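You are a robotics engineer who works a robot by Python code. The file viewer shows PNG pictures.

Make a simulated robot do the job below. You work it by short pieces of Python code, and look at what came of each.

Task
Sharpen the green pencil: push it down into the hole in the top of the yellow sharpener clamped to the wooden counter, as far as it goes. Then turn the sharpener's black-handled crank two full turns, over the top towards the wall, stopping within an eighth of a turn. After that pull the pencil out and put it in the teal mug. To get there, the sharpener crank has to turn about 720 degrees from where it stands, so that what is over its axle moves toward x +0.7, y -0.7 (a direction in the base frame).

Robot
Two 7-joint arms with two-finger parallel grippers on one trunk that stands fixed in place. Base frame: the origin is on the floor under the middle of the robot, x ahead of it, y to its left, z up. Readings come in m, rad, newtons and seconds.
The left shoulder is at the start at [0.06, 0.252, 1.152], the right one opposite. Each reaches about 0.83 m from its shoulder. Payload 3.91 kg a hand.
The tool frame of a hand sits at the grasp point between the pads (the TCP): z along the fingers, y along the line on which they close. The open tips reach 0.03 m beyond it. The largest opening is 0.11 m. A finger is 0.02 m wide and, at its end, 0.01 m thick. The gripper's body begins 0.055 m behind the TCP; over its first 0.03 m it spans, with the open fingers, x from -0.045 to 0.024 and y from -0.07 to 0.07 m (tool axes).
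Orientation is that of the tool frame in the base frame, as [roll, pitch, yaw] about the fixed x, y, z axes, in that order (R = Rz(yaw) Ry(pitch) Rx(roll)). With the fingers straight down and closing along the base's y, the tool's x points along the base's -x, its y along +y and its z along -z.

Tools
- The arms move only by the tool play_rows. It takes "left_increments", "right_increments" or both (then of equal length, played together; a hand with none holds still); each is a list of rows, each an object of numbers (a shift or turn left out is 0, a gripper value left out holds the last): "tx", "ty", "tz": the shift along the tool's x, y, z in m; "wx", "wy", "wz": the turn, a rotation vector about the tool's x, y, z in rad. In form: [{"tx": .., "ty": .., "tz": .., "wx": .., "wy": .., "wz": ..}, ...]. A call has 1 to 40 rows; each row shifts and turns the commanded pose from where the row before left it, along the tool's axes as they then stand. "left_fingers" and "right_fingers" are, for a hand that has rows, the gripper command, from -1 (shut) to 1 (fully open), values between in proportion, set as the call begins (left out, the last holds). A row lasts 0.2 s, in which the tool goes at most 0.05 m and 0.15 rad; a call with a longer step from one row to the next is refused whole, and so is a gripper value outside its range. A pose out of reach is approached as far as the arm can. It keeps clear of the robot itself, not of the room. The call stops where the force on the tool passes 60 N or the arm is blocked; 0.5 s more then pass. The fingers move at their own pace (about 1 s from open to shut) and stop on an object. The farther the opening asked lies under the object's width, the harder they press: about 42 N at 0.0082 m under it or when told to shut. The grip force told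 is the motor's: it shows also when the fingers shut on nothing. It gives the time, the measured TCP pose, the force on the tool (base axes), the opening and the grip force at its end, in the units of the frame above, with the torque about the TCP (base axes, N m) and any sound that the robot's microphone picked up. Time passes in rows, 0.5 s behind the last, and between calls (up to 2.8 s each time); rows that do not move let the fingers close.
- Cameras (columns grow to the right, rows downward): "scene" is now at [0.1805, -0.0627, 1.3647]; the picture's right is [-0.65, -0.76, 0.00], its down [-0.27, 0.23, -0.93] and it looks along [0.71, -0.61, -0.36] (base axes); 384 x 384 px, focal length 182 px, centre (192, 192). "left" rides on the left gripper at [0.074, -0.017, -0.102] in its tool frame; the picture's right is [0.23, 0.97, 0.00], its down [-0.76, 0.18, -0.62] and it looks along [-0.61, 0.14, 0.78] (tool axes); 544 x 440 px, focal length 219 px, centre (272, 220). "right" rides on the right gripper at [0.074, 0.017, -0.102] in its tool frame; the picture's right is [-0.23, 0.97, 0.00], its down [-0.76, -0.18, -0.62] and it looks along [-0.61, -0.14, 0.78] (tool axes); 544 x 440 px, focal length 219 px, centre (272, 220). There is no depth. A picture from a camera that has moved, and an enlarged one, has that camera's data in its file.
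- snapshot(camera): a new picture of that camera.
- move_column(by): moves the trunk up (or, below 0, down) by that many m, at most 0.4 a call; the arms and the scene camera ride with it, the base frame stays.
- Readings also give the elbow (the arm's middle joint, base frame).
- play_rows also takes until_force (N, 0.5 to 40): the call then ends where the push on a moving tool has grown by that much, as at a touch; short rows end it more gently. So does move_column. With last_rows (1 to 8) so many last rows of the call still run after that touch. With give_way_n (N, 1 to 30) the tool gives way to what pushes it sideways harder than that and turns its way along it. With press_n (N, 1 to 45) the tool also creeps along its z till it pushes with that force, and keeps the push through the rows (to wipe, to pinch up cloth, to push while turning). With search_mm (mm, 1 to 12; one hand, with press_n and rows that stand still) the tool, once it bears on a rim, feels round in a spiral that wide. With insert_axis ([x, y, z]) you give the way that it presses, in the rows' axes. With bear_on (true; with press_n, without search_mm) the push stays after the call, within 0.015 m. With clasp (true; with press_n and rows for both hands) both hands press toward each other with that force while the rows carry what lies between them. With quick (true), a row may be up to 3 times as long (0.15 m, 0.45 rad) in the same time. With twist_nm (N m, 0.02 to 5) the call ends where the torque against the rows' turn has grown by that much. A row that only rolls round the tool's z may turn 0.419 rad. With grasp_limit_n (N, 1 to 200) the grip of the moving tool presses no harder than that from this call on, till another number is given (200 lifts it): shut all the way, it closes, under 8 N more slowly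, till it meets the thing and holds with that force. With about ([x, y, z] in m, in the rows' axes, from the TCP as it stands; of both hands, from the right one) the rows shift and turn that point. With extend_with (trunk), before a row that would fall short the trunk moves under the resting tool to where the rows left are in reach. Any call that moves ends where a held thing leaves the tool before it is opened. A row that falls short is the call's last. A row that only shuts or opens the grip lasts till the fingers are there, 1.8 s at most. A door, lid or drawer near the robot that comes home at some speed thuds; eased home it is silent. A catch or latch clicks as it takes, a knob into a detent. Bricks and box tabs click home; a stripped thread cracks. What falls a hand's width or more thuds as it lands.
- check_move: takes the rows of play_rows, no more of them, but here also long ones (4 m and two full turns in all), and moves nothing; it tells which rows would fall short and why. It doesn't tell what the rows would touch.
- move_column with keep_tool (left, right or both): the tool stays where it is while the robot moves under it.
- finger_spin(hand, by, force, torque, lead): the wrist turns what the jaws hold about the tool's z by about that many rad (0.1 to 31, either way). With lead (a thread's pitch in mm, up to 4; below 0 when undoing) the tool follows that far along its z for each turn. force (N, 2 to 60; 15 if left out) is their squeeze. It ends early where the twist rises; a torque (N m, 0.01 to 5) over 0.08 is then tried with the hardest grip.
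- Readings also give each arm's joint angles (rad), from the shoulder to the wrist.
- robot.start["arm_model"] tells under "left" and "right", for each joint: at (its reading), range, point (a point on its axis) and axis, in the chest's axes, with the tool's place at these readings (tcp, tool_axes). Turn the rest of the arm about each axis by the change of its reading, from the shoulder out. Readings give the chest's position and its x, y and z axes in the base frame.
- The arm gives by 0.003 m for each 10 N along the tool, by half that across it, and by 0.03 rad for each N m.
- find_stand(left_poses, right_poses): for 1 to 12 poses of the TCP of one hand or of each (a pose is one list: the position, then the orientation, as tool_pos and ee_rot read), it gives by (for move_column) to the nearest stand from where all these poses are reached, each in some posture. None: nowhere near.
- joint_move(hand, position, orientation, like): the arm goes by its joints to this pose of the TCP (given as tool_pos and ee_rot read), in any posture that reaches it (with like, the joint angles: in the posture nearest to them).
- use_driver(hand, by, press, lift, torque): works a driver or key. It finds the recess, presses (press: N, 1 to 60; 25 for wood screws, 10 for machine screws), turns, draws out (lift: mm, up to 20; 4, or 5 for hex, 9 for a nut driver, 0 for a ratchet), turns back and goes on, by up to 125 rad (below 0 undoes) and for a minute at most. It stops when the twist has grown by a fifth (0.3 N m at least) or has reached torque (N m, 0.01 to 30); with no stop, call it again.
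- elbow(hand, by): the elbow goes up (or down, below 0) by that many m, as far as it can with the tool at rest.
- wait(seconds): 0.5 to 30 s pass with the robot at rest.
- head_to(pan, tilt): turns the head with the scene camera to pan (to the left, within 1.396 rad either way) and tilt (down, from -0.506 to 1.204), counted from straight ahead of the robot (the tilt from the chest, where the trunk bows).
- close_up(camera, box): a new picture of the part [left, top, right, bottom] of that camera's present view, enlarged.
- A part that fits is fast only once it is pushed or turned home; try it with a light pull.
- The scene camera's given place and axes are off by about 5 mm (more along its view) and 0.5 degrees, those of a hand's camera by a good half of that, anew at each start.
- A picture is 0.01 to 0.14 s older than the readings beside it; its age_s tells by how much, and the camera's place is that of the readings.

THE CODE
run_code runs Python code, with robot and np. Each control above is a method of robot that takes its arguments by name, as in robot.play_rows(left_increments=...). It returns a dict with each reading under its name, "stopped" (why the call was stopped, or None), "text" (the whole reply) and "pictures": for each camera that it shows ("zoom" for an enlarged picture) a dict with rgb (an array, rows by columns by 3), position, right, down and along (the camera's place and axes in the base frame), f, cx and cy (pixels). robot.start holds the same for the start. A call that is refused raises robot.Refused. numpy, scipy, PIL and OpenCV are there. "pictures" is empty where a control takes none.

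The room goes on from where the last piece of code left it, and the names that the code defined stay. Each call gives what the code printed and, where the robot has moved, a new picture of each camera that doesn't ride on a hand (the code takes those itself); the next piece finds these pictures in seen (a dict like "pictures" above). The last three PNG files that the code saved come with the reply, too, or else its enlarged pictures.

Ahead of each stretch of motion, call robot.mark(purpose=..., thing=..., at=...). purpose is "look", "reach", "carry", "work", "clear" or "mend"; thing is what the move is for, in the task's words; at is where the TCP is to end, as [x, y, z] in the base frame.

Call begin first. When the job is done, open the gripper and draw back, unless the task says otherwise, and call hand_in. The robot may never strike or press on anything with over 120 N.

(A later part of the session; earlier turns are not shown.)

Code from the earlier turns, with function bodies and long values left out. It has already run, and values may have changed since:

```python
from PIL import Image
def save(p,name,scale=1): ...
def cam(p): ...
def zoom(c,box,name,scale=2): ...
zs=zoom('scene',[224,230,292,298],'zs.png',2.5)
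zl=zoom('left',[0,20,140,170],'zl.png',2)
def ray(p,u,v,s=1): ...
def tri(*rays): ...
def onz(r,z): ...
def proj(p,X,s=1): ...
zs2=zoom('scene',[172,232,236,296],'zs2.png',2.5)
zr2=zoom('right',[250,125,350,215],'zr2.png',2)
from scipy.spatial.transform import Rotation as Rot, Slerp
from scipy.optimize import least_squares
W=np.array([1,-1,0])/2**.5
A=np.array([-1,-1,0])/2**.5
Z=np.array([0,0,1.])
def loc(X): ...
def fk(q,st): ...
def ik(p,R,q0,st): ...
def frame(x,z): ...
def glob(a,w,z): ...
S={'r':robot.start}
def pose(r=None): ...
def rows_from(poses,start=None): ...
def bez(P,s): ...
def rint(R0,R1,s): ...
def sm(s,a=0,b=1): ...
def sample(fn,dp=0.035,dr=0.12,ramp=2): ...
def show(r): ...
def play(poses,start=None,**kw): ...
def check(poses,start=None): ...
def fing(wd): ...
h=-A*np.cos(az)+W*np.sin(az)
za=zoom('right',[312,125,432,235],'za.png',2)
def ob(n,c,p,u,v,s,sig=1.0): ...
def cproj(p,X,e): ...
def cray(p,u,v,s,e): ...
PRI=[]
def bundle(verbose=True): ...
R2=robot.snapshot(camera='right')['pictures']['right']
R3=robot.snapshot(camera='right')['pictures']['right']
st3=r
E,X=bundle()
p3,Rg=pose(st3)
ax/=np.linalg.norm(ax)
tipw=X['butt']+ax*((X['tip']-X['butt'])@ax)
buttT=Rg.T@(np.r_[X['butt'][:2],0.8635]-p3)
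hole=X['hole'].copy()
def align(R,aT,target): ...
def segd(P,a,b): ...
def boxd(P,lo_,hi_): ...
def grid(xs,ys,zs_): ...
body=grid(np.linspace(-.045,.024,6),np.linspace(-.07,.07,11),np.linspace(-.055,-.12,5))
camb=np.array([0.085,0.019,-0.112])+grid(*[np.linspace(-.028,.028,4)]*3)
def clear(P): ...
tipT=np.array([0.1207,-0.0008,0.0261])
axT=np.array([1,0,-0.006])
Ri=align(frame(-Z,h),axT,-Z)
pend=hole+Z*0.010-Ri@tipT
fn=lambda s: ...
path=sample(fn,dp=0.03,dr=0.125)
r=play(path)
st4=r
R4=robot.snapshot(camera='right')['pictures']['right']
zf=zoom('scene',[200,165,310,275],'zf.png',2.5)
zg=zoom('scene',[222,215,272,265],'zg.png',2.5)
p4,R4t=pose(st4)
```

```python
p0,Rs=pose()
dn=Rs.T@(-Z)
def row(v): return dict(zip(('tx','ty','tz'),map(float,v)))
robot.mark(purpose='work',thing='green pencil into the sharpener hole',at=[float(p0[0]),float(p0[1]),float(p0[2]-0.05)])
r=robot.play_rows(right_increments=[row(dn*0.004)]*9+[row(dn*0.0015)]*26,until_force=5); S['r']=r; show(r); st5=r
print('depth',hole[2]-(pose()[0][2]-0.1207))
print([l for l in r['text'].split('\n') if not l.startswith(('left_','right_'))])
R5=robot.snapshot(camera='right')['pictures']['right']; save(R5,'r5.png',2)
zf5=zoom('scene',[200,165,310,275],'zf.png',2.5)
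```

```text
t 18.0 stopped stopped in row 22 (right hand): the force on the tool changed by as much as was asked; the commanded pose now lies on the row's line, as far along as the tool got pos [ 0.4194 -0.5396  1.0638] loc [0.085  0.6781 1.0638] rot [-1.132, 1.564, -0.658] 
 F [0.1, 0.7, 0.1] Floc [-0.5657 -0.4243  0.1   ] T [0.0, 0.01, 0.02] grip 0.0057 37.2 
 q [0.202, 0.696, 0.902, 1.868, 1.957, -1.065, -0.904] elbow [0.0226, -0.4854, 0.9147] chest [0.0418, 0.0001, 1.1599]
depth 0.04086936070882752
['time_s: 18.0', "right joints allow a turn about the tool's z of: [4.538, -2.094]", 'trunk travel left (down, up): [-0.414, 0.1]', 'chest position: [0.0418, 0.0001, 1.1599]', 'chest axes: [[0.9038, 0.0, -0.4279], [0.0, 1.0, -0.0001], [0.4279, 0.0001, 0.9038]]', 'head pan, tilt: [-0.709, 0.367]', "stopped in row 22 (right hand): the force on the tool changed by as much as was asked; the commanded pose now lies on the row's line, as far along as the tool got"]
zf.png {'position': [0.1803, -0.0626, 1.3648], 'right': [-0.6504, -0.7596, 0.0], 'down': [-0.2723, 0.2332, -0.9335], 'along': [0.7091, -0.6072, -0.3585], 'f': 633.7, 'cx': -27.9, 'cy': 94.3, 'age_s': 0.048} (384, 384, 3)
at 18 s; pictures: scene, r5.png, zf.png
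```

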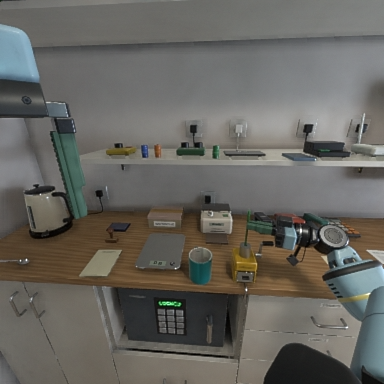

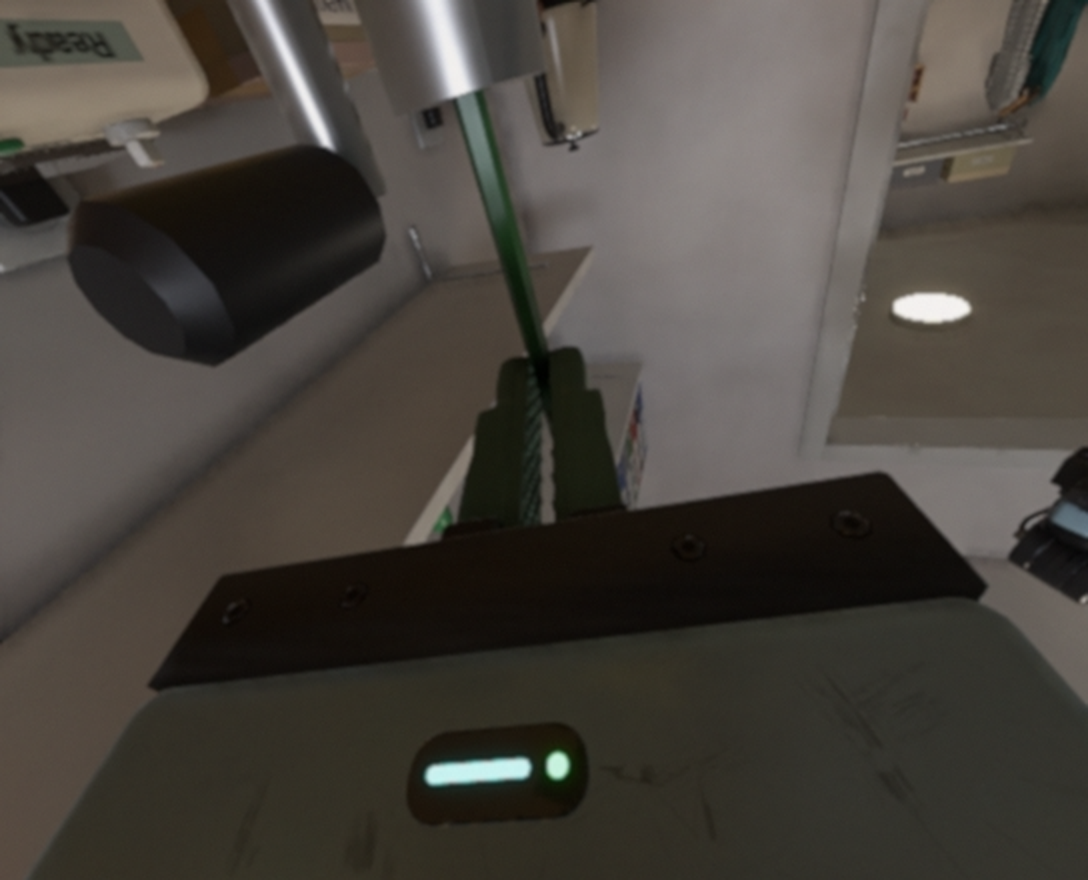

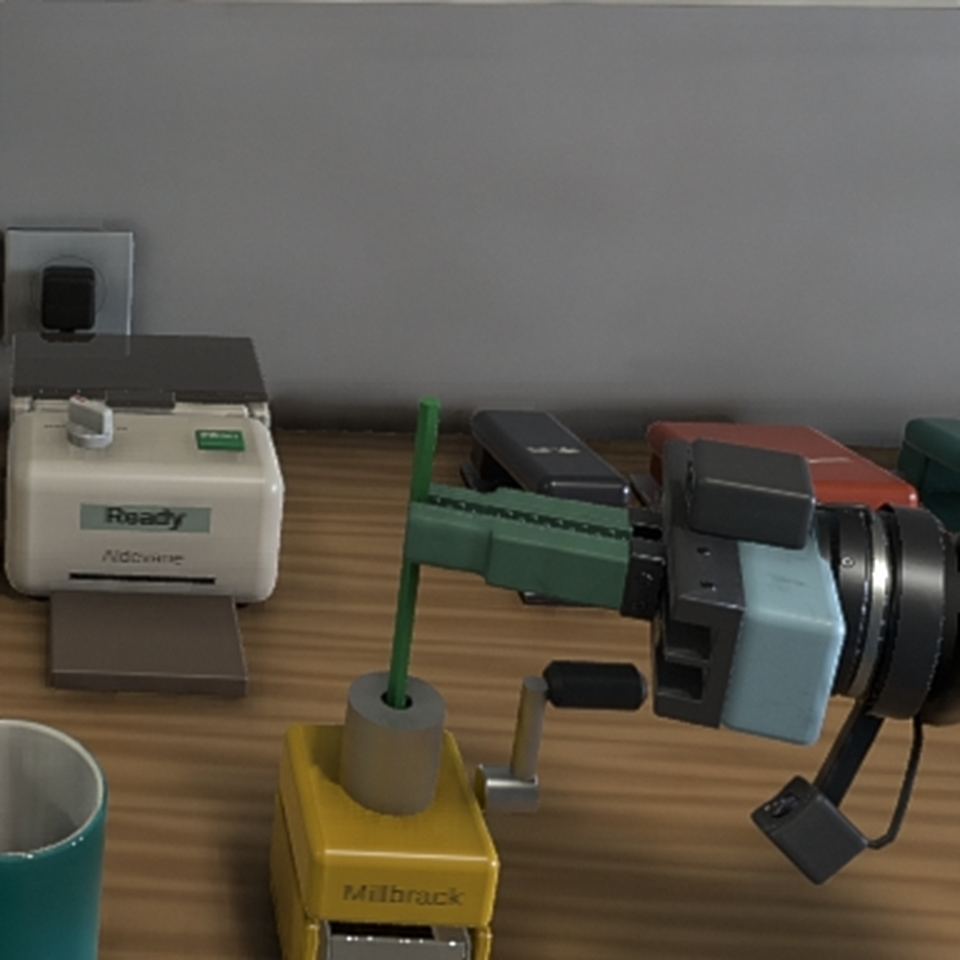

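```python
p0,Rs=pose(); dn=Rs.T@(-Z)
robot.mark(purpose='work',thing='green pencil into the sharpener hole',at=[float(p0[0]),float(p0[1]),float(p0[2]-0.002)])
r=robot.play_rows(right_increments=[row(dn*0.0007)]*14,until_force=12); S['r']=r; show(r); st6=r
print('depth',hole[2]-(pose()[0][2]-0.1207))
print([l for l in r['text'].split('\n') if 'sound' in l or 'click' in l])
zf6=zoom('scene',[200,165,310,275],'zf.png',2.5)
zg6=zoom('scene',[222,205,282,265],'zg.png',2.5)
```

```text
t 20.5 stopped stopped in row 10 (right hand): the force on the tool changed by as much as was asked; the commanded pose now lies on the row's line, as far along as the tool got pos [ 0.4195 -0.5401  1.0633] loc [0.0853 0.6785 1.0633] rot [-0.601, 1.552, -0.127] 
 F [-1.1, 0.0, 2.7] Floc [ 0.7778 -0.7778  2.7   ] T [0.06, -0.02, 0.0] grip 0.0057 37.0 
 q [0.211, 0.688, 0.902, 1.862, 1.963, -1.065, -0.922] elbow [0.02, -0.4805, 0.9139] chest [0.0416, 0.0003, 1.1599]
depth 0.041369360708827685
[]
zf.png {'position': [0.1801, -0.0623, 1.3648], 'right': [-0.6504, -0.7596, 0.0], 'down': [-0.2721, 0.233, -0.9336], 'along': [0.7092, -0.6072, -0.3582], 'f': 633.7, 'cx': -27.9, 'cy': 94.3, 'age_s': 0.044} (384, 384, 3)
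zg.png {'position': [0.1801, -0.0623, 1.3648], 'right': [-0.6504, -0.7596, 0.0], 'down': [-0.2721, 0.233, -0.9336], 'along': [0.7092, -0.6072, -0.3582], 'f': 1161.7, 'cx': -192.0, 'cy': -83.2, 'age_s': 0.044} (384, 384, 3)
at 20 s; pictures: scene, zf.png, zg.png
```

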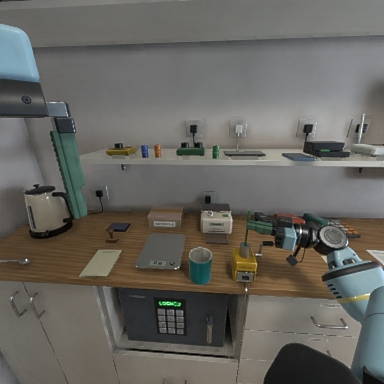

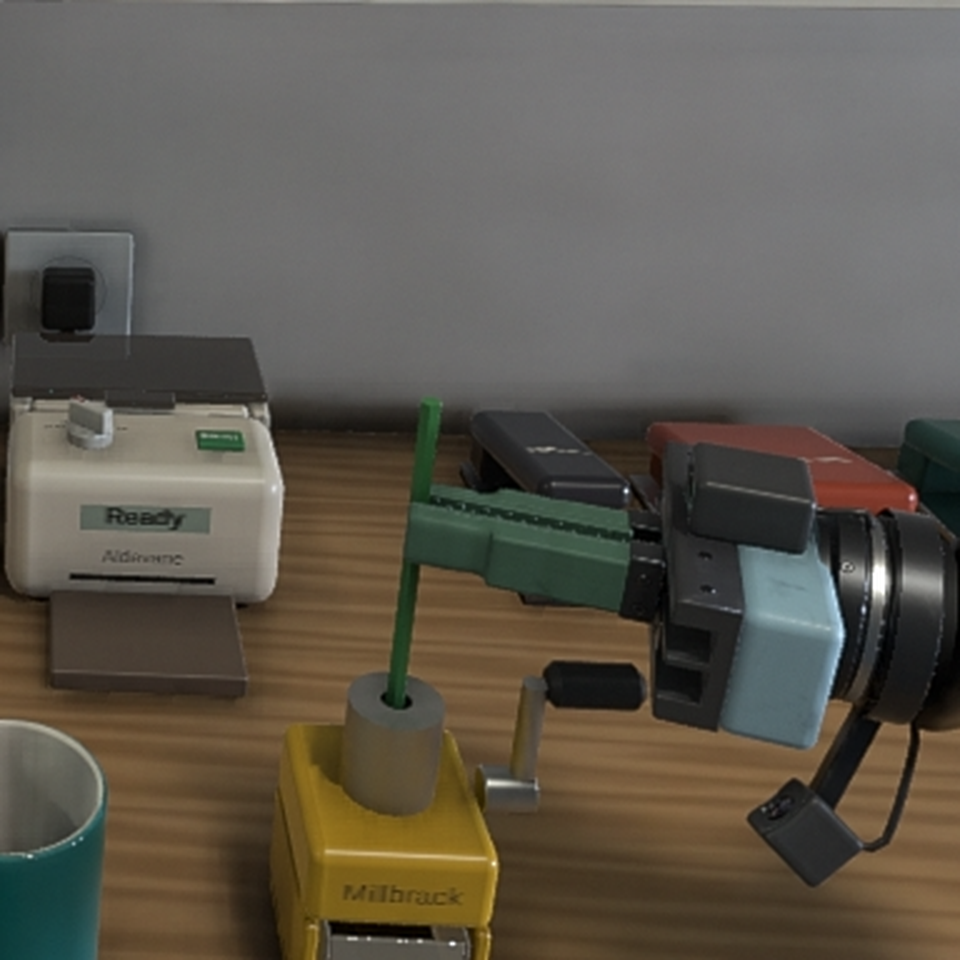

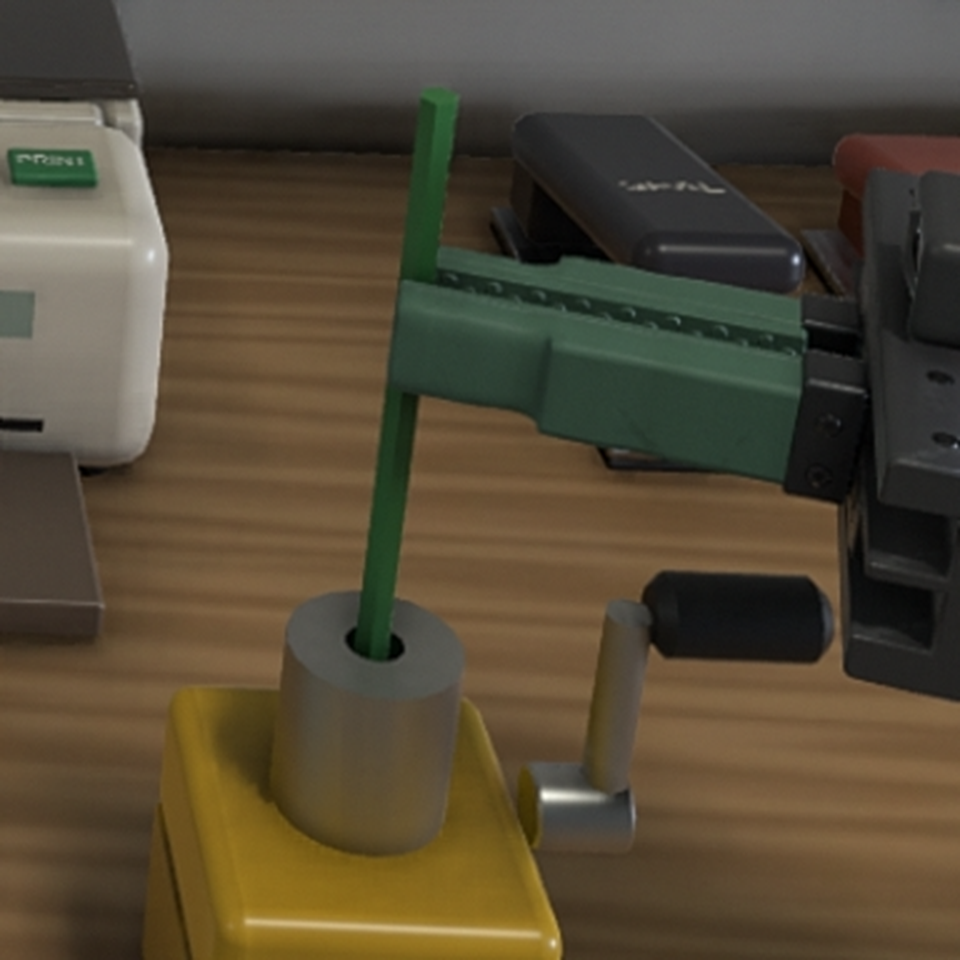

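```python
ob('hend','right',R5,133,300,2,2)
E,X=bundle(False)
for k in('hole','hend','hub_end','armtop','mug'): print(k,loc(X[k]))
def onw(r,w):
    o,dd=r; return o+dd*(w-o@W)/(dd@W)
w0=X['hole']@W
for n,uv in [('hub left face',(637,772)),('hub top',(680,722)),('hub bot',(680,826)),('handle top',(850,493)),('handle bot',(850,599))]:
    print(n,loc(onw(cray(zg,*uv,2.5,E['scene']),w0)))
# overlay of a crank model
import cv2
def circ(a,w,z,rr): return [glob(a,w+rr*np.cos(t),z+rr*np.sin(t)) for t in np.linspace(0,2*np.pi,40)]
def overlay(p,c,curves,name,s):
    im=cv2.resize(p['rgb'],None,fx=s,fy=s,interpolation=cv2.INTER_CUBIC).copy()
    for cu in curves:
        cv2.polylines(im,[np.array([cproj(p,P,E[c])*s for P in cu]).round().astype(np.int32)],False,(255,0,0),1)
    Image.fromarray(im).save(name)
hl=loc(X['hend']); ul=loc(X['hub_end'])
cur=[circ(hl[0],hl[1],hl[2],0.0055),circ(hl[0]-0.0035,hl[1],hl[2],0.009),circ(0.119,hl[1],hl[2],0.009),circ(ul[0],w0,ul[2],0.008),circ(0.097,w0,ul[2],0.008)]
overlay(zs,'scene',cur,'o1.png',2.5); overlay(za,'right',cur,'o2.png',2); overlay(R5,'right',cur,'o3.png',2)
```

```text
hole [0.0609 0.6872 0.9855]
hend [0.1508 0.6873 0.9952]
hub_end [0.1163 0.6868 0.9443]
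armtop [0.1113 0.6874 0.9954]
mug [-0.0878  0.6626  0.9568]
hub left face [0.097  0.6872 0.9456]
hub top [0.1031 0.6872 0.9567]
hub bot [0.1058 0.6872 0.9342]
handle top [0.1254 0.6872 1.0058]
handle bot [0.1284 0.6872 0.9841]
at 20 s; pictures: o1.png, o2.png, o3.png
```

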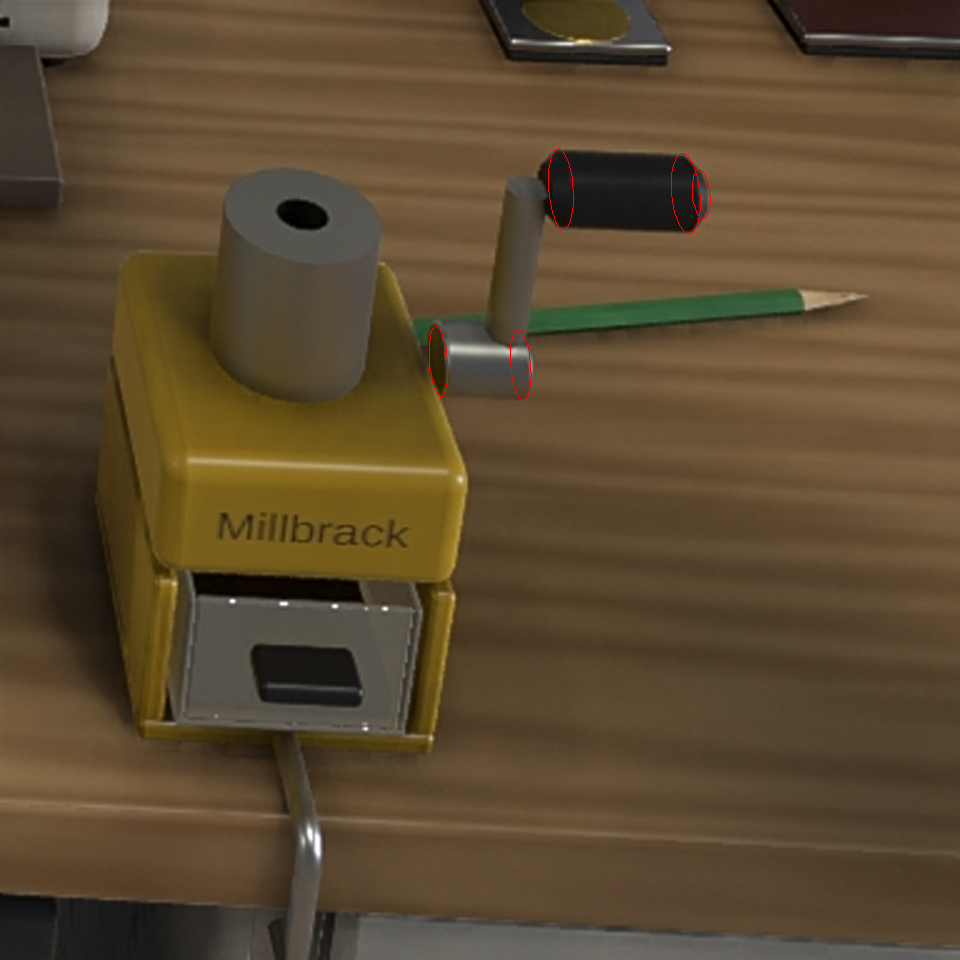

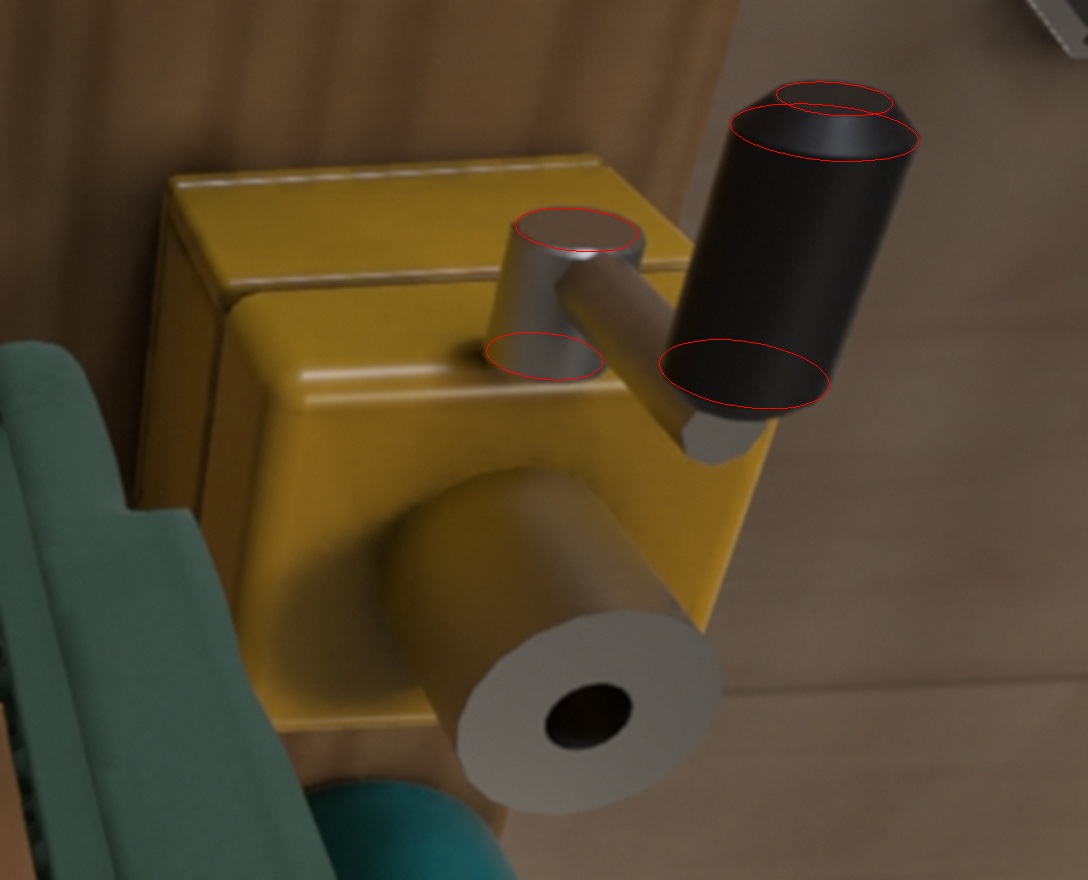

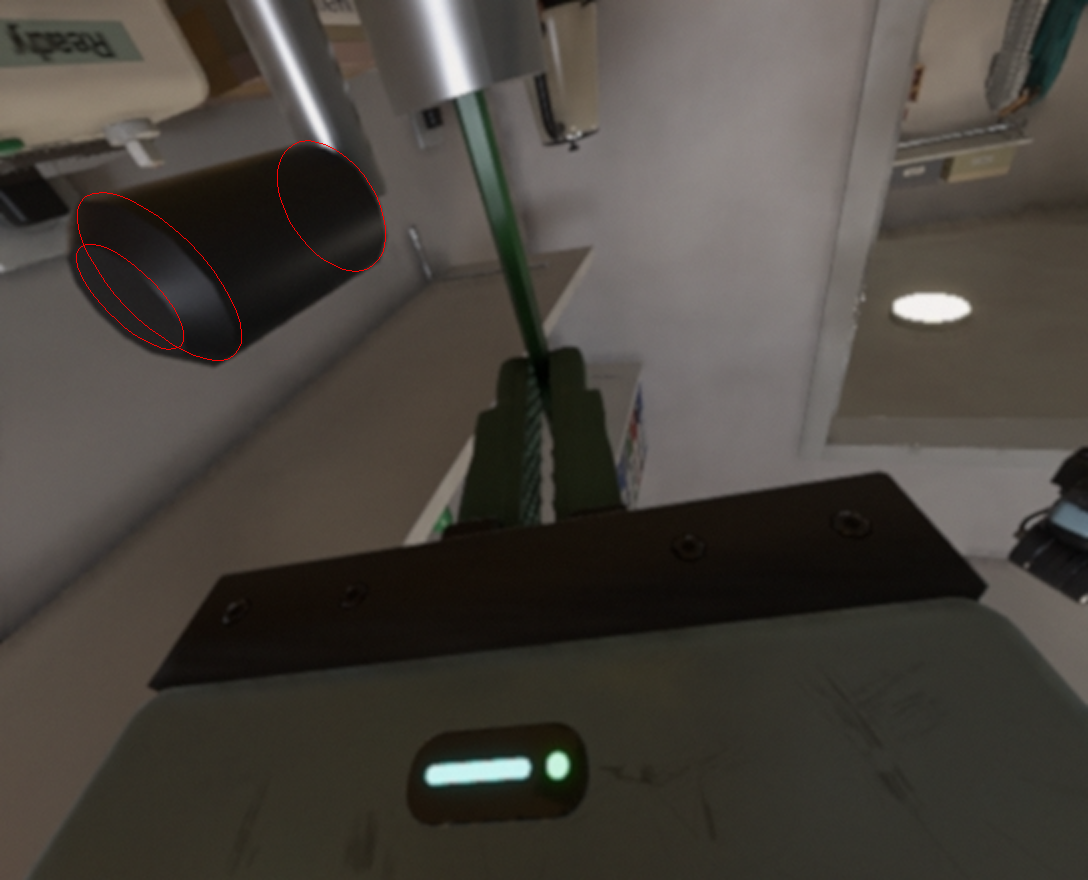

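```python
hole=X['hole'].copy()
tl=np.radians(42); zc_=-Z*np.cos(tl)-A*np.sin(tl); Rc=frame(A,zc_)
gT=np.array([0,0,0.016]); G1=glob(0.138,0.6872,0.995); RAD=0.05
p0,Rs=pose(); G0=p0+Rs@gT
def fn(s):
    R=rint(Rs,Rc,sm(s,0.05,0.85)); G=bez([G0,G0-h*0.04,G1-zc_*0.055,G1],s); return G-R@gT,R
pathc=[(p0,Rs)]*2+sample(fn,dp=0.02,dr=0.11)
fingers=np.r_[grid([-.01,.01],[.022,.034],np.linspace(-.05,.03,9)),grid([-.01,.01],[-.022,-.034],np.linspace(-.05,.03,9))]
for p,R in pathc: print(loc(p),round(clear(p+fingers@R.T),3),round(clear(p+body@R.T),3),round(clear(p+camb@R.T),3))
pc=G1-Rc@gT
def crank(phi): return pc+W*RAD*np.sin(phi)+Z*RAD*(np.cos(phi)-1),Rc
check(pathc+[crank(t) for t in np.linspace(0,2*np.pi,19)[1:]])
pb=crank(np.pi)[0]
print('lowest',(pb+camb@Rc.T)[:,2].min(),(pb+body@Rc.T)[:,2].min(),(pb+fingers@Rc.T)[:,2].min(),'min a',((pb+fingers@Rc.T)@A).min(),((pb+body@Rc.T)@A).min())
```

```text
[0.0853 0.6785 1.0633] 0.048 0.034 0.021
[0.0853 0.6785 1.0633] 0.048 0.034 0.021
[0.0911 0.6769 1.0631] 0.047 0.033 0.026
[0.1031 0.675  1.0621] 0.048 0.036 0.037
[0.1165 0.6746 1.0606] 0.046 0.046 0.053
[0.1259 0.6751 1.0589] 0.041 0.054 0.067
[0.1336 0.6761 1.0571] 0.037 0.062 0.079
[0.1402 0.6773 1.0549] 0.033 0.068 0.089
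[0.146  0.6786 1.0522] 0.028 0.074 0.098
[0.1511 0.6802 1.0488] 0.024 0.078 0.105
[0.1554 0.6819 1.0443] 0.019 0.081 0.111
[0.1588 0.684  1.0375] 0.014 0.08 0.114
[0.1582 0.6865 1.0223] 0.011 0.07 0.108
[0.1525 0.6871 1.0116] 0.012 0.058 0.099
[0.1487 0.6872 1.0069] 0.012 0.052 0.093
every row is in reach
lowest 0.8937027240291884 0.9317041480562823 0.8779046663797279 min a 0.12120072325620194 0.1520667559049961
at 20 s; pictures: scene
```

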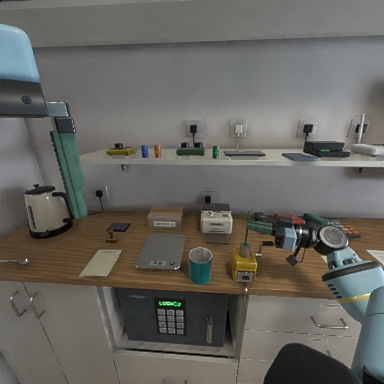

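```python
robot.mark(purpose='reach',thing='black crank handle',at=[float(v) for v in pc])
r=play(pathc,right_fingers=fing(0.044)); st7=r
R7=robot.snapshot(camera='right')['pictures']['right']; overlay(R7,'right',cur,'r7.png',2)
zg7=zoom('scene',[222,205,292,275],'zg.png',2.5)
```

```text
t 24.4 stopped None pos [ 0.3806 -0.5904  1.0054] loc [0.1484 0.6866 1.0054] rot [3.124, 0.725, -2.372] 
 F [-0.2, 0.9, -0.3] Floc [-0.495  -0.7778 -0.3   ] T [-0.07, 0.01, -0.01] grip 0.0437 0.1 
 q [-0.087, 1.173, 0.93, 1.609, 1.848, -1.548, -0.963] elbow [0.0229, -0.5685, 1.0494] chest [0.0419, -0.0, 1.1604]
 err [-0.0002  0.0007 -0.0015] [ 0.0037  0.0149 -0.0041]
zg.png {'position': [0.1804, -0.0626, 1.3653], 'right': [-0.6504, -0.7596, 0.0001], 'down': [-0.2725, 0.2333, -0.9334], 'along': [0.709, -0.6071, -0.3587], 'f': 995.7, 'cx': -164.6, 'cy': -71.3, 'age_s': 0.05} (384, 384, 3)
at 24 s; pictures: scene, r7.png, zg.png
```

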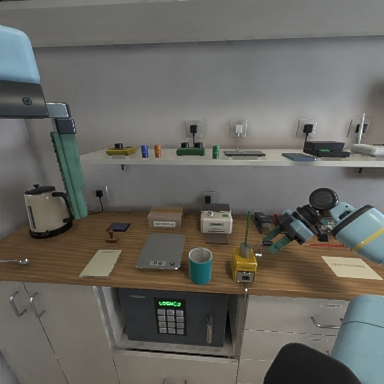

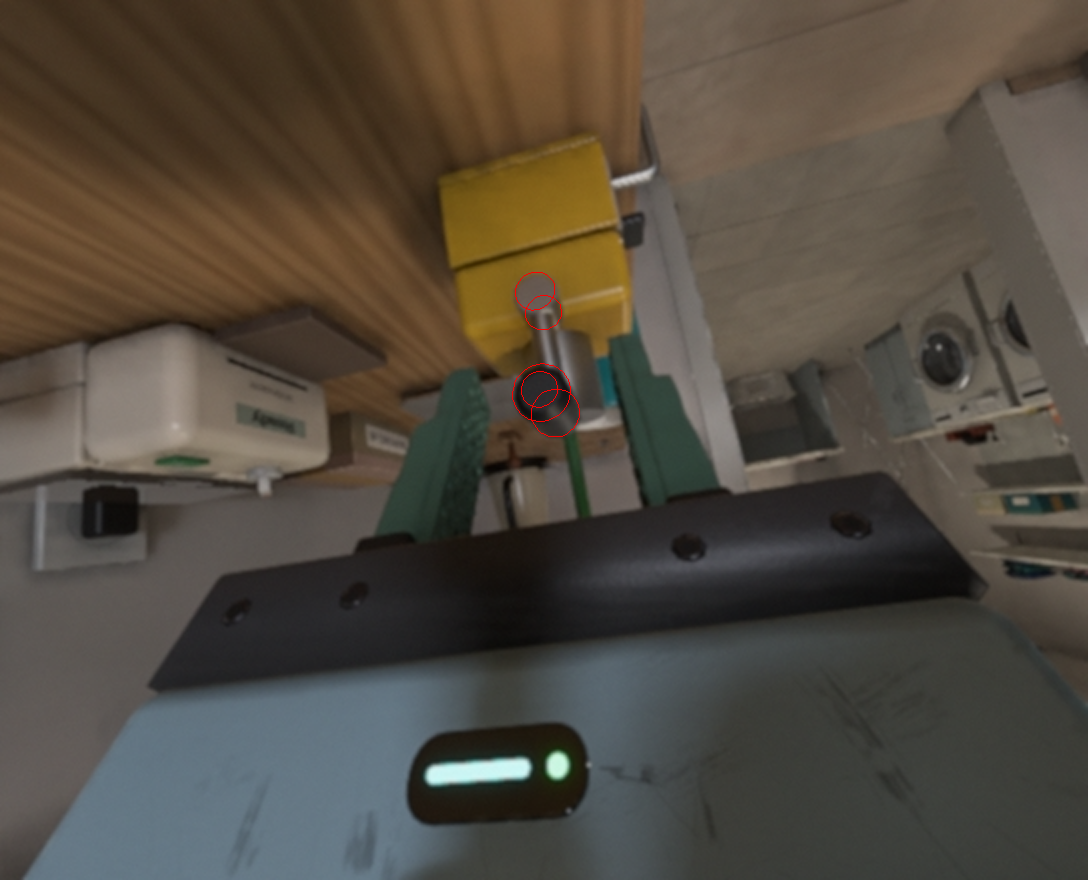

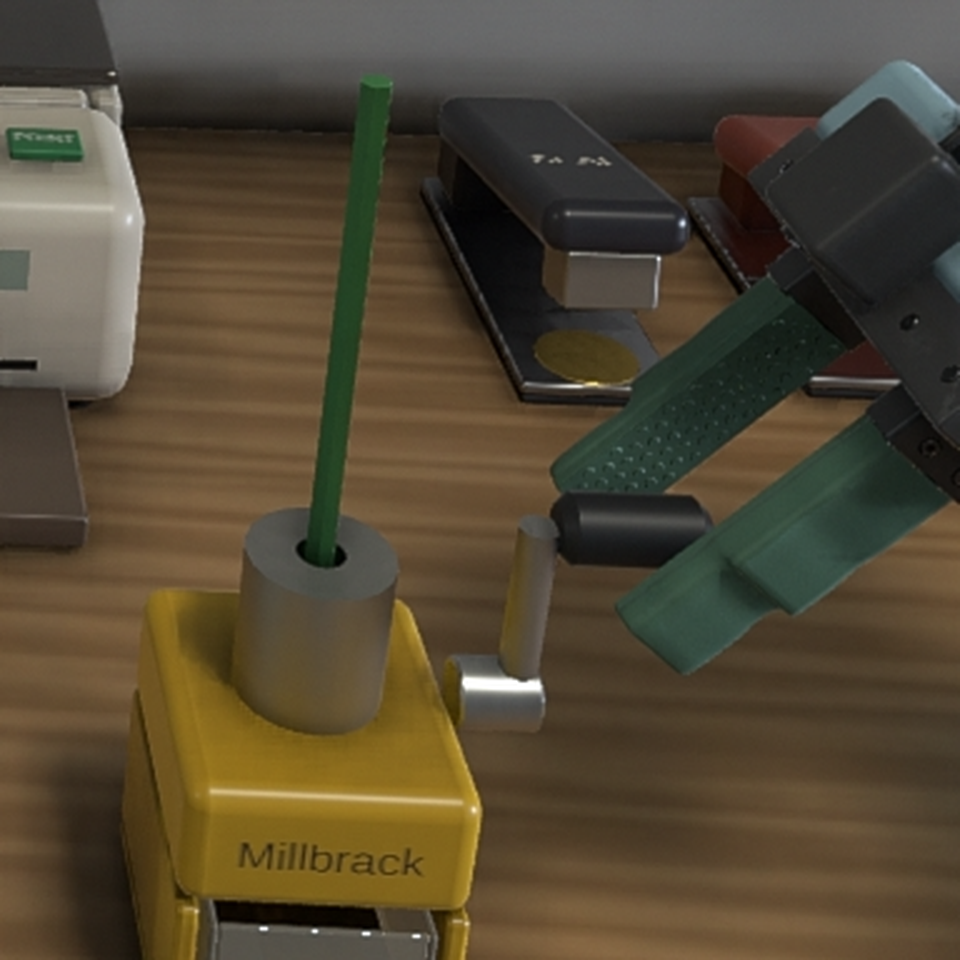

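```python
r=robot.play_rows(right_increments=[{}],right_fingers=-1,grasp_limit_n=22); S['r']=r; show(r); st8=r
pc0,Rc0=pose()
def crank(phi): return pc0+W*RAD*np.sin(phi)+Z*RAD*(np.cos(phi)-1),Rc0
if 0.012<r['right_grip_width']<0.021 and np.linalg.norm(r['right_contact_force'])<10:
    robot.mark(purpose='work',thing='sharpener crank',at=[float(v) for v in pc0])
    r=play([crank(np.radians(t)) for t in (6,17,31,46,61,76,91,105,115,120)]); st9=r
R9=robot.snapshot(camera='right')['pictures']['right']
def crankcur(phi):
    w=0.6872+RAD*np.sin(phi); z=0.945+RAD*np.cos(phi)
    return [circ(hl[0],w,z,0.0058),circ(hl[0]-0.003,w,z,0.009),circ(ul[0],w0,0.945,0.0085)]
overlay(R9,'right',crankcur(np.radians(120)),'r9.png',2)
zg9=zoom('scene',[222,205,302,285],'zg.png',2.5)
```

```text
t 25.8 stopped None pos [ 0.3805 -0.5904  1.0054] loc [0.1484 0.6865 1.0054] rot [3.124, 0.725, -2.372] 
 F [0.1, -0.5, 0.2] Floc [0.2828 0.4243 0.2   ] T [-0.01, 0.02, 0.02] grip 0.0174 15.9 
 q [-0.086, 1.173, 0.93, 1.609, 1.848, -1.548, -0.963] elbow [0.0229, -0.5685, 1.0494] chest [0.0418, -0.0, 1.1604]
t 28.1 stopped None pos [ 0.4126 -0.6238  0.9321] loc [0.1493 0.7328 0.9321] rot [3.128, 0.729, -2.368] 
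 F [6.6, -4.0, -0.5] Floc [-1.8385  7.4953 -0.5   ] T [0.16, 0.03, 0.11] grip 0.0181 20.7 
 q [-0.017, 1.283, 0.579, 1.353, 1.976, -1.333, -1.216] elbow [0.0487, -0.5767, 1.0702] chest [0.0424, -0.0002, 1.161]
 err [ 0.0015 -0.0028  0.0017] [ 0.0006 -0.005   0.0013]
zg.png {'position': [0.1813, -0.0634, 1.3648], 'right': [-0.6504, -0.7596, 0.0], 'down': [-0.2731, 0.2338, -0.9332], 'along': [0.7088, -0.6069, -0.3595], 'f': 871.3, 'cx': -144.0, 'cy': -62.4, 'age_s': 0.033} (384, 384, 3)
at 28 s; pictures: scene, r9.png, zg.png
```

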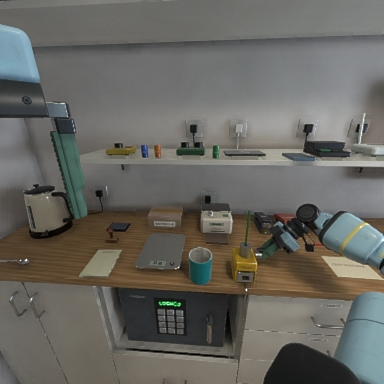

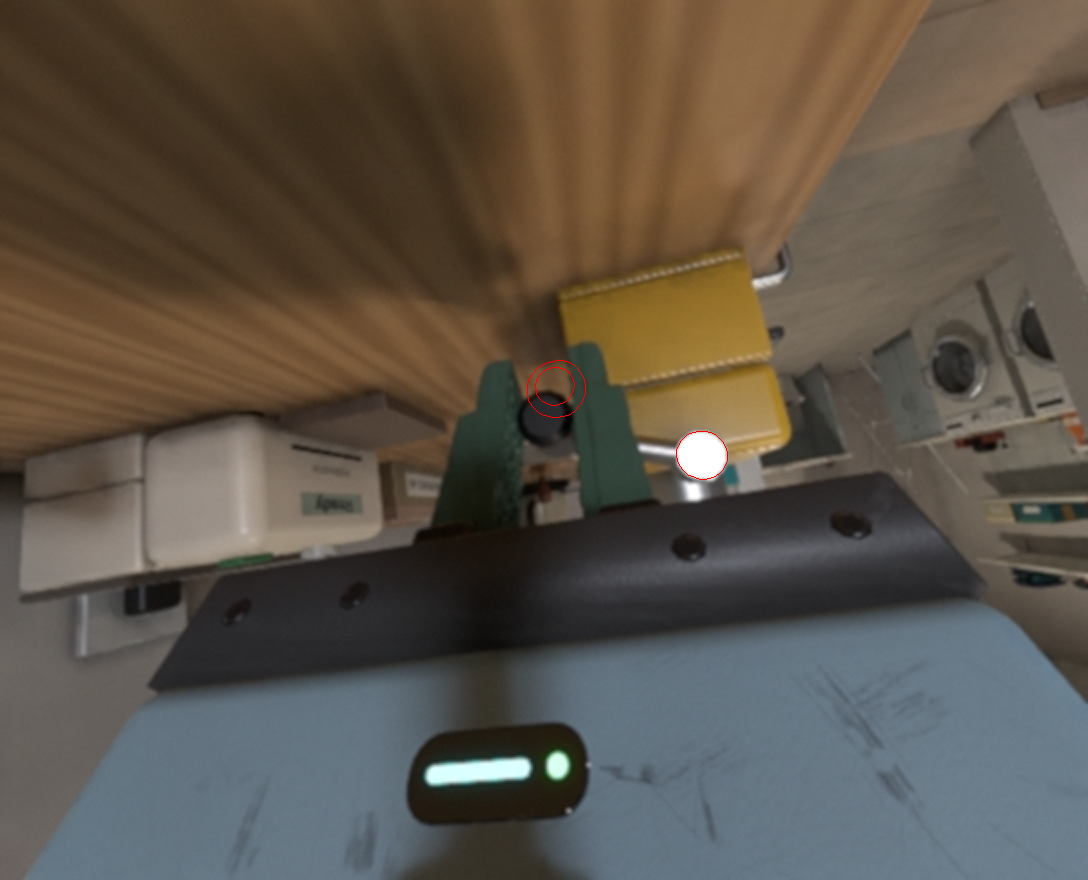

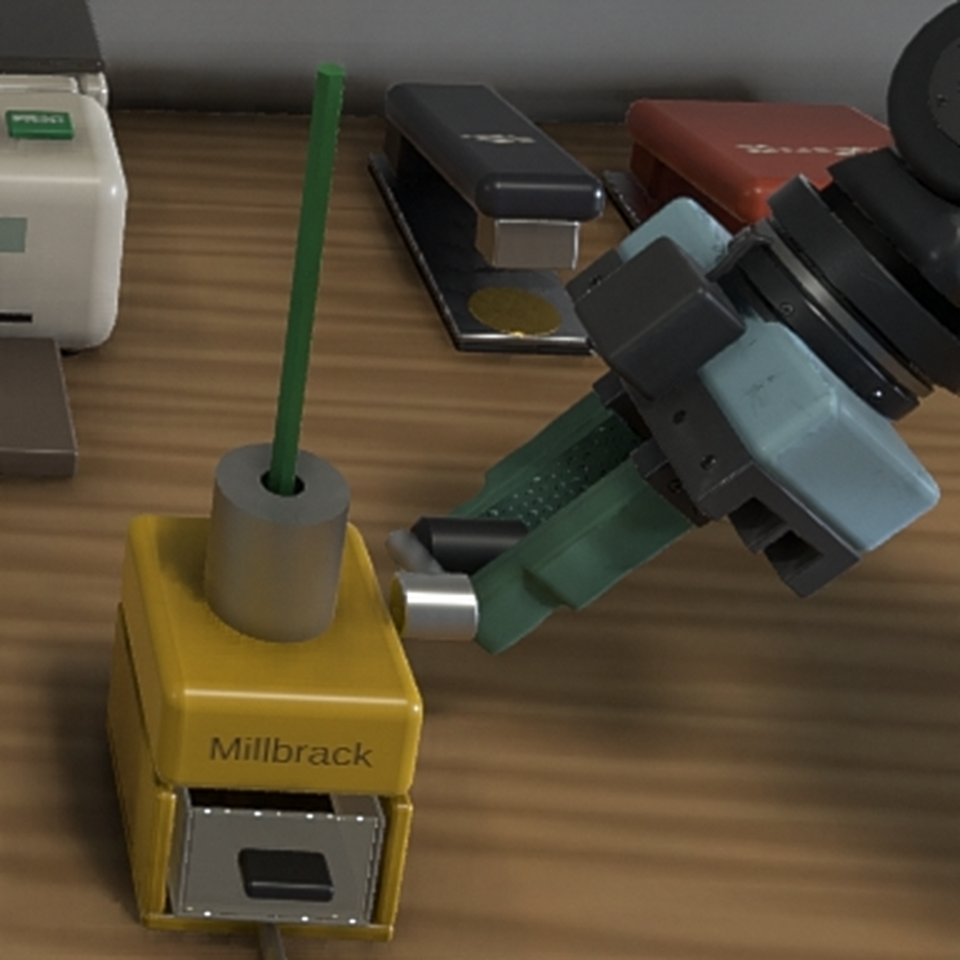

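```python
v=np.r_[0.4,0.72,np.ones(36),0.72,0.4]; ang=120+np.cumsum(v)/v.sum()*600
poses=[(crank(np.radians(t))[0]-Z*0.003*sm(t,120,200),Rc0) for t in ang]
robot.mark(purpose='work',thing='sharpener crank',at=[float(v) for v in poses[-1][0]])
r=play(poses,start=crank(np.radians(120))); st10=r
print([l for l in r['text'].split('\n') if not l.startswith(('left_','right_','chest','head','trunk'))])
R10=robot.snapshot(camera='right')['pictures']['right']
overlay(R10,'right',crankcur(0),'r10.png',2)
zg10=zoom('scene',[222,205,302,285],'zg.png',2.5)
```

```text
t 36.6 stopped None pos [ 0.3785 -0.5887  1.0094] loc [0.1486 0.6839 1.0094] rot [3.123, 0.73, -2.37] 
 F [-3.0, 2.6, 8.2] Floc [ 0.2828 -3.9598  8.2   ] T [0.16, 0.1, -0.18] grip 0.0177 21.2 
 q [-0.319, 1.227, 1.044, 1.609, 1.957, -1.449, -1.002] elbow [0.0098, -0.5721, 1.0783] chest [0.041, 0.001, 1.1609]
 err [-0.002   0.0017  0.007 ] [ 0.004  -0.0031  0.0027]
['time_s: 36.6', "right joints allow a turn about the tool's z of: [4.014, -1.92]"]
zg.png {'position': [0.1789, -0.0618, 1.3659], 'right': [-0.6504, -0.7596, -0.0001], 'down': [-0.2716, 0.2327, -0.9339], 'along': [0.7094, -0.6074, -0.3576], 'f': 871.3, 'cx': -144.0, 'cy': -62.4, 'age_s': 0.042} (384, 384, 3)
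at 37 s; pictures: scene, r10.png, zg.png
```

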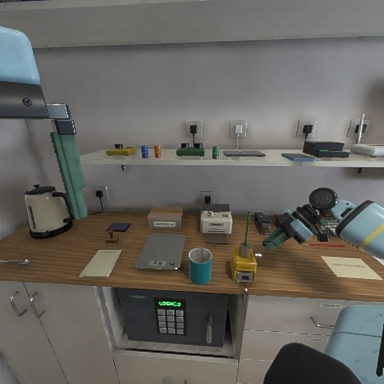

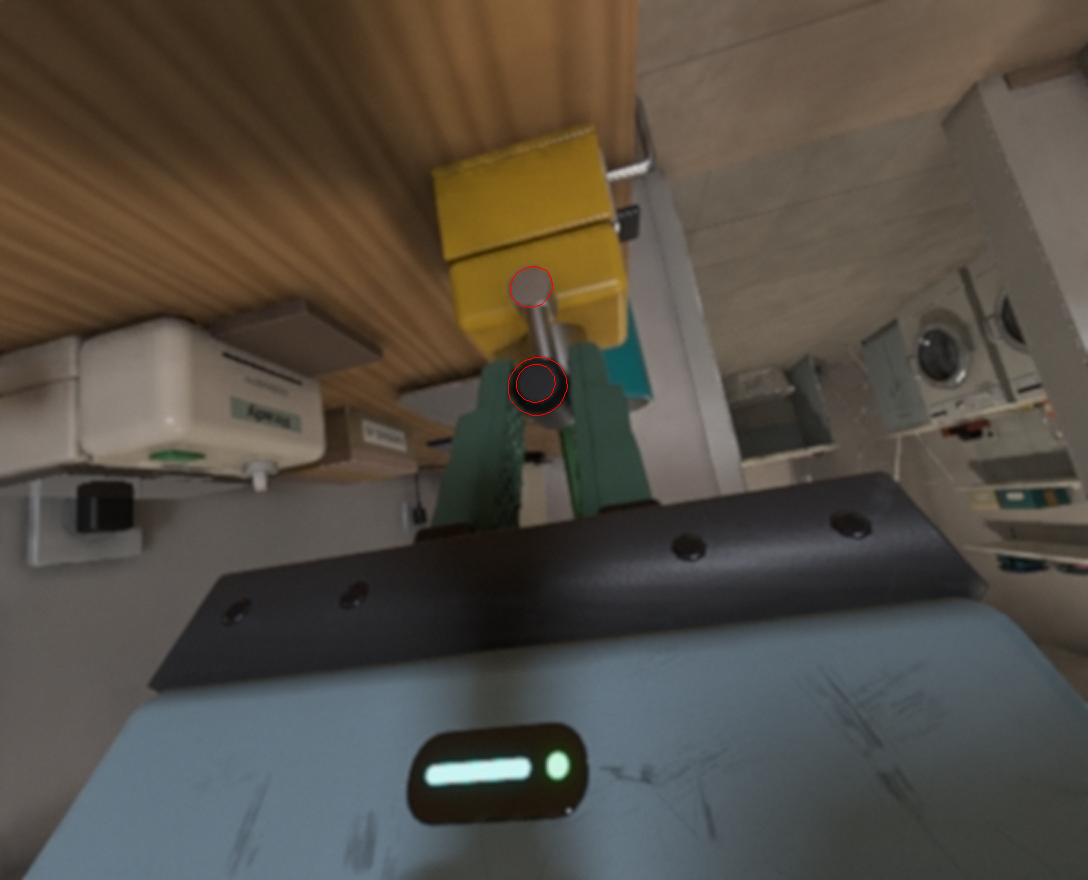

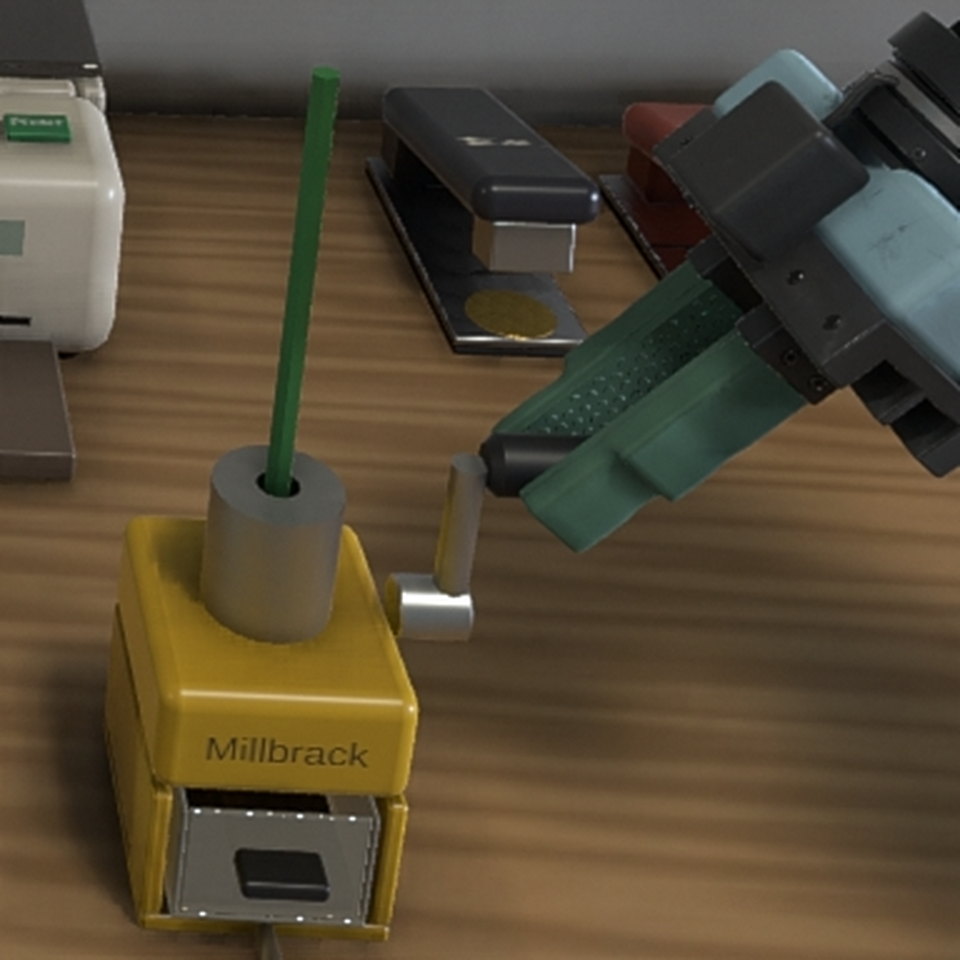

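```python
o1,d1=cray(R7,583,512,2,E['right']); _,d2=cray(R7,572,445,2,E['right']); n=np.cross(d1,d2)
for uv in [(326,74),(315,170),(279,487)]:
    o,dd=cray(zg10,*uv,2.5,E['scene']); print(loc(o+dd*((o1-o)@n)/(dd@n)),loc(onw((o,dd),0.6872)))
rim=[(zs2,'scene',2.5,[(255,350),(598,350),(425,231),(430,464)]),(zr2,'right',2,[(303,530),(702,500),(510,342),(495,696)]),(zl,'left',2,[(318,630),(563,735),(385,579),(500,793)])]
def f(x): return [np.linalg.norm(onz(cray(p,u,v,s,E[c]),x[2])[:2]-x[:2])-x[3] for p,c,s,uvs in rim for u,v in uvs]
s_=least_squares(f,[0.531,-0.407,0.956,0.036]); M=s_.x; print(M,loc(M[:3]),np.round(s_.fun,4))
for zz in (0.86,0.865,0.87,0.875):
    print(zz,[round(np.linalg.norm(onz(cray(zr2,u,v,2,E['right']),zz)[:2]-M[:2]),4) for u,v in [(380,456),(480,476),(560,447),(600,400)]], np.linalg.norm(onz(cray(zs2,425,795,2.5,E['scene']),zz)[:2]-M[:2]))
G2=glob(0.0615,0.6875,1.088); pg=G2-Rc@gT
p0,Rs=pose(); pcmd=pc0-Z*0.003
pathg=[(pcmd,Rc0)]*2+sample(lambda s:(bez([pcmd,pcmd-zc_*0.02+Z*0.03,pg+A*0.05+Z*0.005,pg],s),Rc0),dp=0.022)
for p,R in pathg: print(loc(p),round(clear(p+fingers@R.T),3),round(clear(p+body@R.T),3),round(clear(p+camb@R.T),3))
```

```text
[0.0614 0.6899 1.1112] [0.0607 0.6872 1.1126]
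[0.0613 0.6894 1.0833] [0.0608 0.6872 1.0845]
[0.0614 0.6878 0.9837] [0.0612 0.6872 0.9842]
[ 0.5327 -0.407   0.9565  0.0381] [-0.0889  0.6645  0.9565] [-0.001   0.0009  0.     -0.0004  0.0002  0.0007 -0.0005  0.0006 -0.0006
  0.001  -0.0001 -0.0008]
0.86 [np.float64(0.0373), np.float64(0.0382), np.float64(0.0389), np.float64(0.0376)] 0.03385684421136452
0.865 [np.float64(0.0353), np.float64(0.0357), np.float64(0.0365), np.float64(0.0358)] 0.0383331379116498
0.87 [np.float64(0.0334), np.float64(0.0331), np.float64(0.0342), np.float64(0.034)] 0.042811055174511795
0.875 [np.float64(0.0316), np.float64(0.0305), np.float64(0.0319), np.float64(0.0324)] 0.04729013479529533
[0.1484 0.6865 1.0024] 0.011 0.049 0.092
[0.1484 0.6865 1.0024] 0.011 0.049 0.092
[0.15   0.6865 1.009 ] 0.011 0.055 0.095
[0.151  0.6866 1.0226] 0.011 0.066 0.102
[0.1477 0.6867 1.0428] 0.018 0.079 0.11
[0.1396 0.6869 1.0615] 0.033 0.091 0.117
[0.1273 0.6871 1.0779] 0.047 0.102 0.121
[0.1114 0.6873 1.0907] 0.06 0.112 0.12
[0.0925 0.6874 1.0985] 0.073 0.119 0.113
[0.079  0.6875 1.1002] 0.072 0.12 0.106
[0.0722 0.6875 1.0999] 0.072 0.12 0.102
at 37 s; pictures: none, as the robot has not moved
```

```python
G2=glob(0.0613,0.689,1.088); pg=G2-Rc0@gT
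pathg=[(pcmd+Z*0.003,Rc0),(pcmd+Z*0.005,Rc0)]+sample(lambda s:(bez([pcmd+Z*0.005,pcmd-zc_*0.012+Z*0.04,pg+A*0.045+Z*0.002,pg],s),Rc0),dp=0.022)
robot.mark(purpose='reach',thing='green pencil',at=[float(v) for v in pg])
r=play(pathg,start=(pcmd,Rc0),right_fingers=fing(0.044)); st11=r
R11=robot.snapshot(camera='right')['pictures']['right']
overlay(R11,'right',crankcur(0),'r11.png',2)
zg11=zoom('scene',[215,185,305,275],'zg.png',2.5)
```

```text
t 39.4 stopped None pos [ 0.4362 -0.5376  1.1003] loc [0.0717 0.6886 1.1003] rot [3.124, 0.725, -2.368] 
 F [0.1, 0.4, -0.2] Floc [-0.3536 -0.2121 -0.2   ] T [-0.01, 0.01, 0.03] grip 0.0434 0.0 
 q [-0.293, 1.456, 1.105, 1.634, 2.025, -1.429, -0.761] elbow [0.0604, -0.5859, 1.1344] chest [0.0422, -0.0, 1.1609]
 err [-0.0002  0.0005  0.0003] [ 0.    -0.     0.004]
zg.png {'position': [0.1804, -0.0627, 1.3651], 'right': [-0.6504, -0.7596, 0.0], 'down': [-0.2724, 0.2333, -0.9335], 'along': [0.7091, -0.6071, -0.3587], 'f': 774.5, 'cx': -98.1, 'cy': 29.9, 'age_s': 0.035} (384, 384, 3)
at 39 s; pictures: scene, r11.png, zg.png
```

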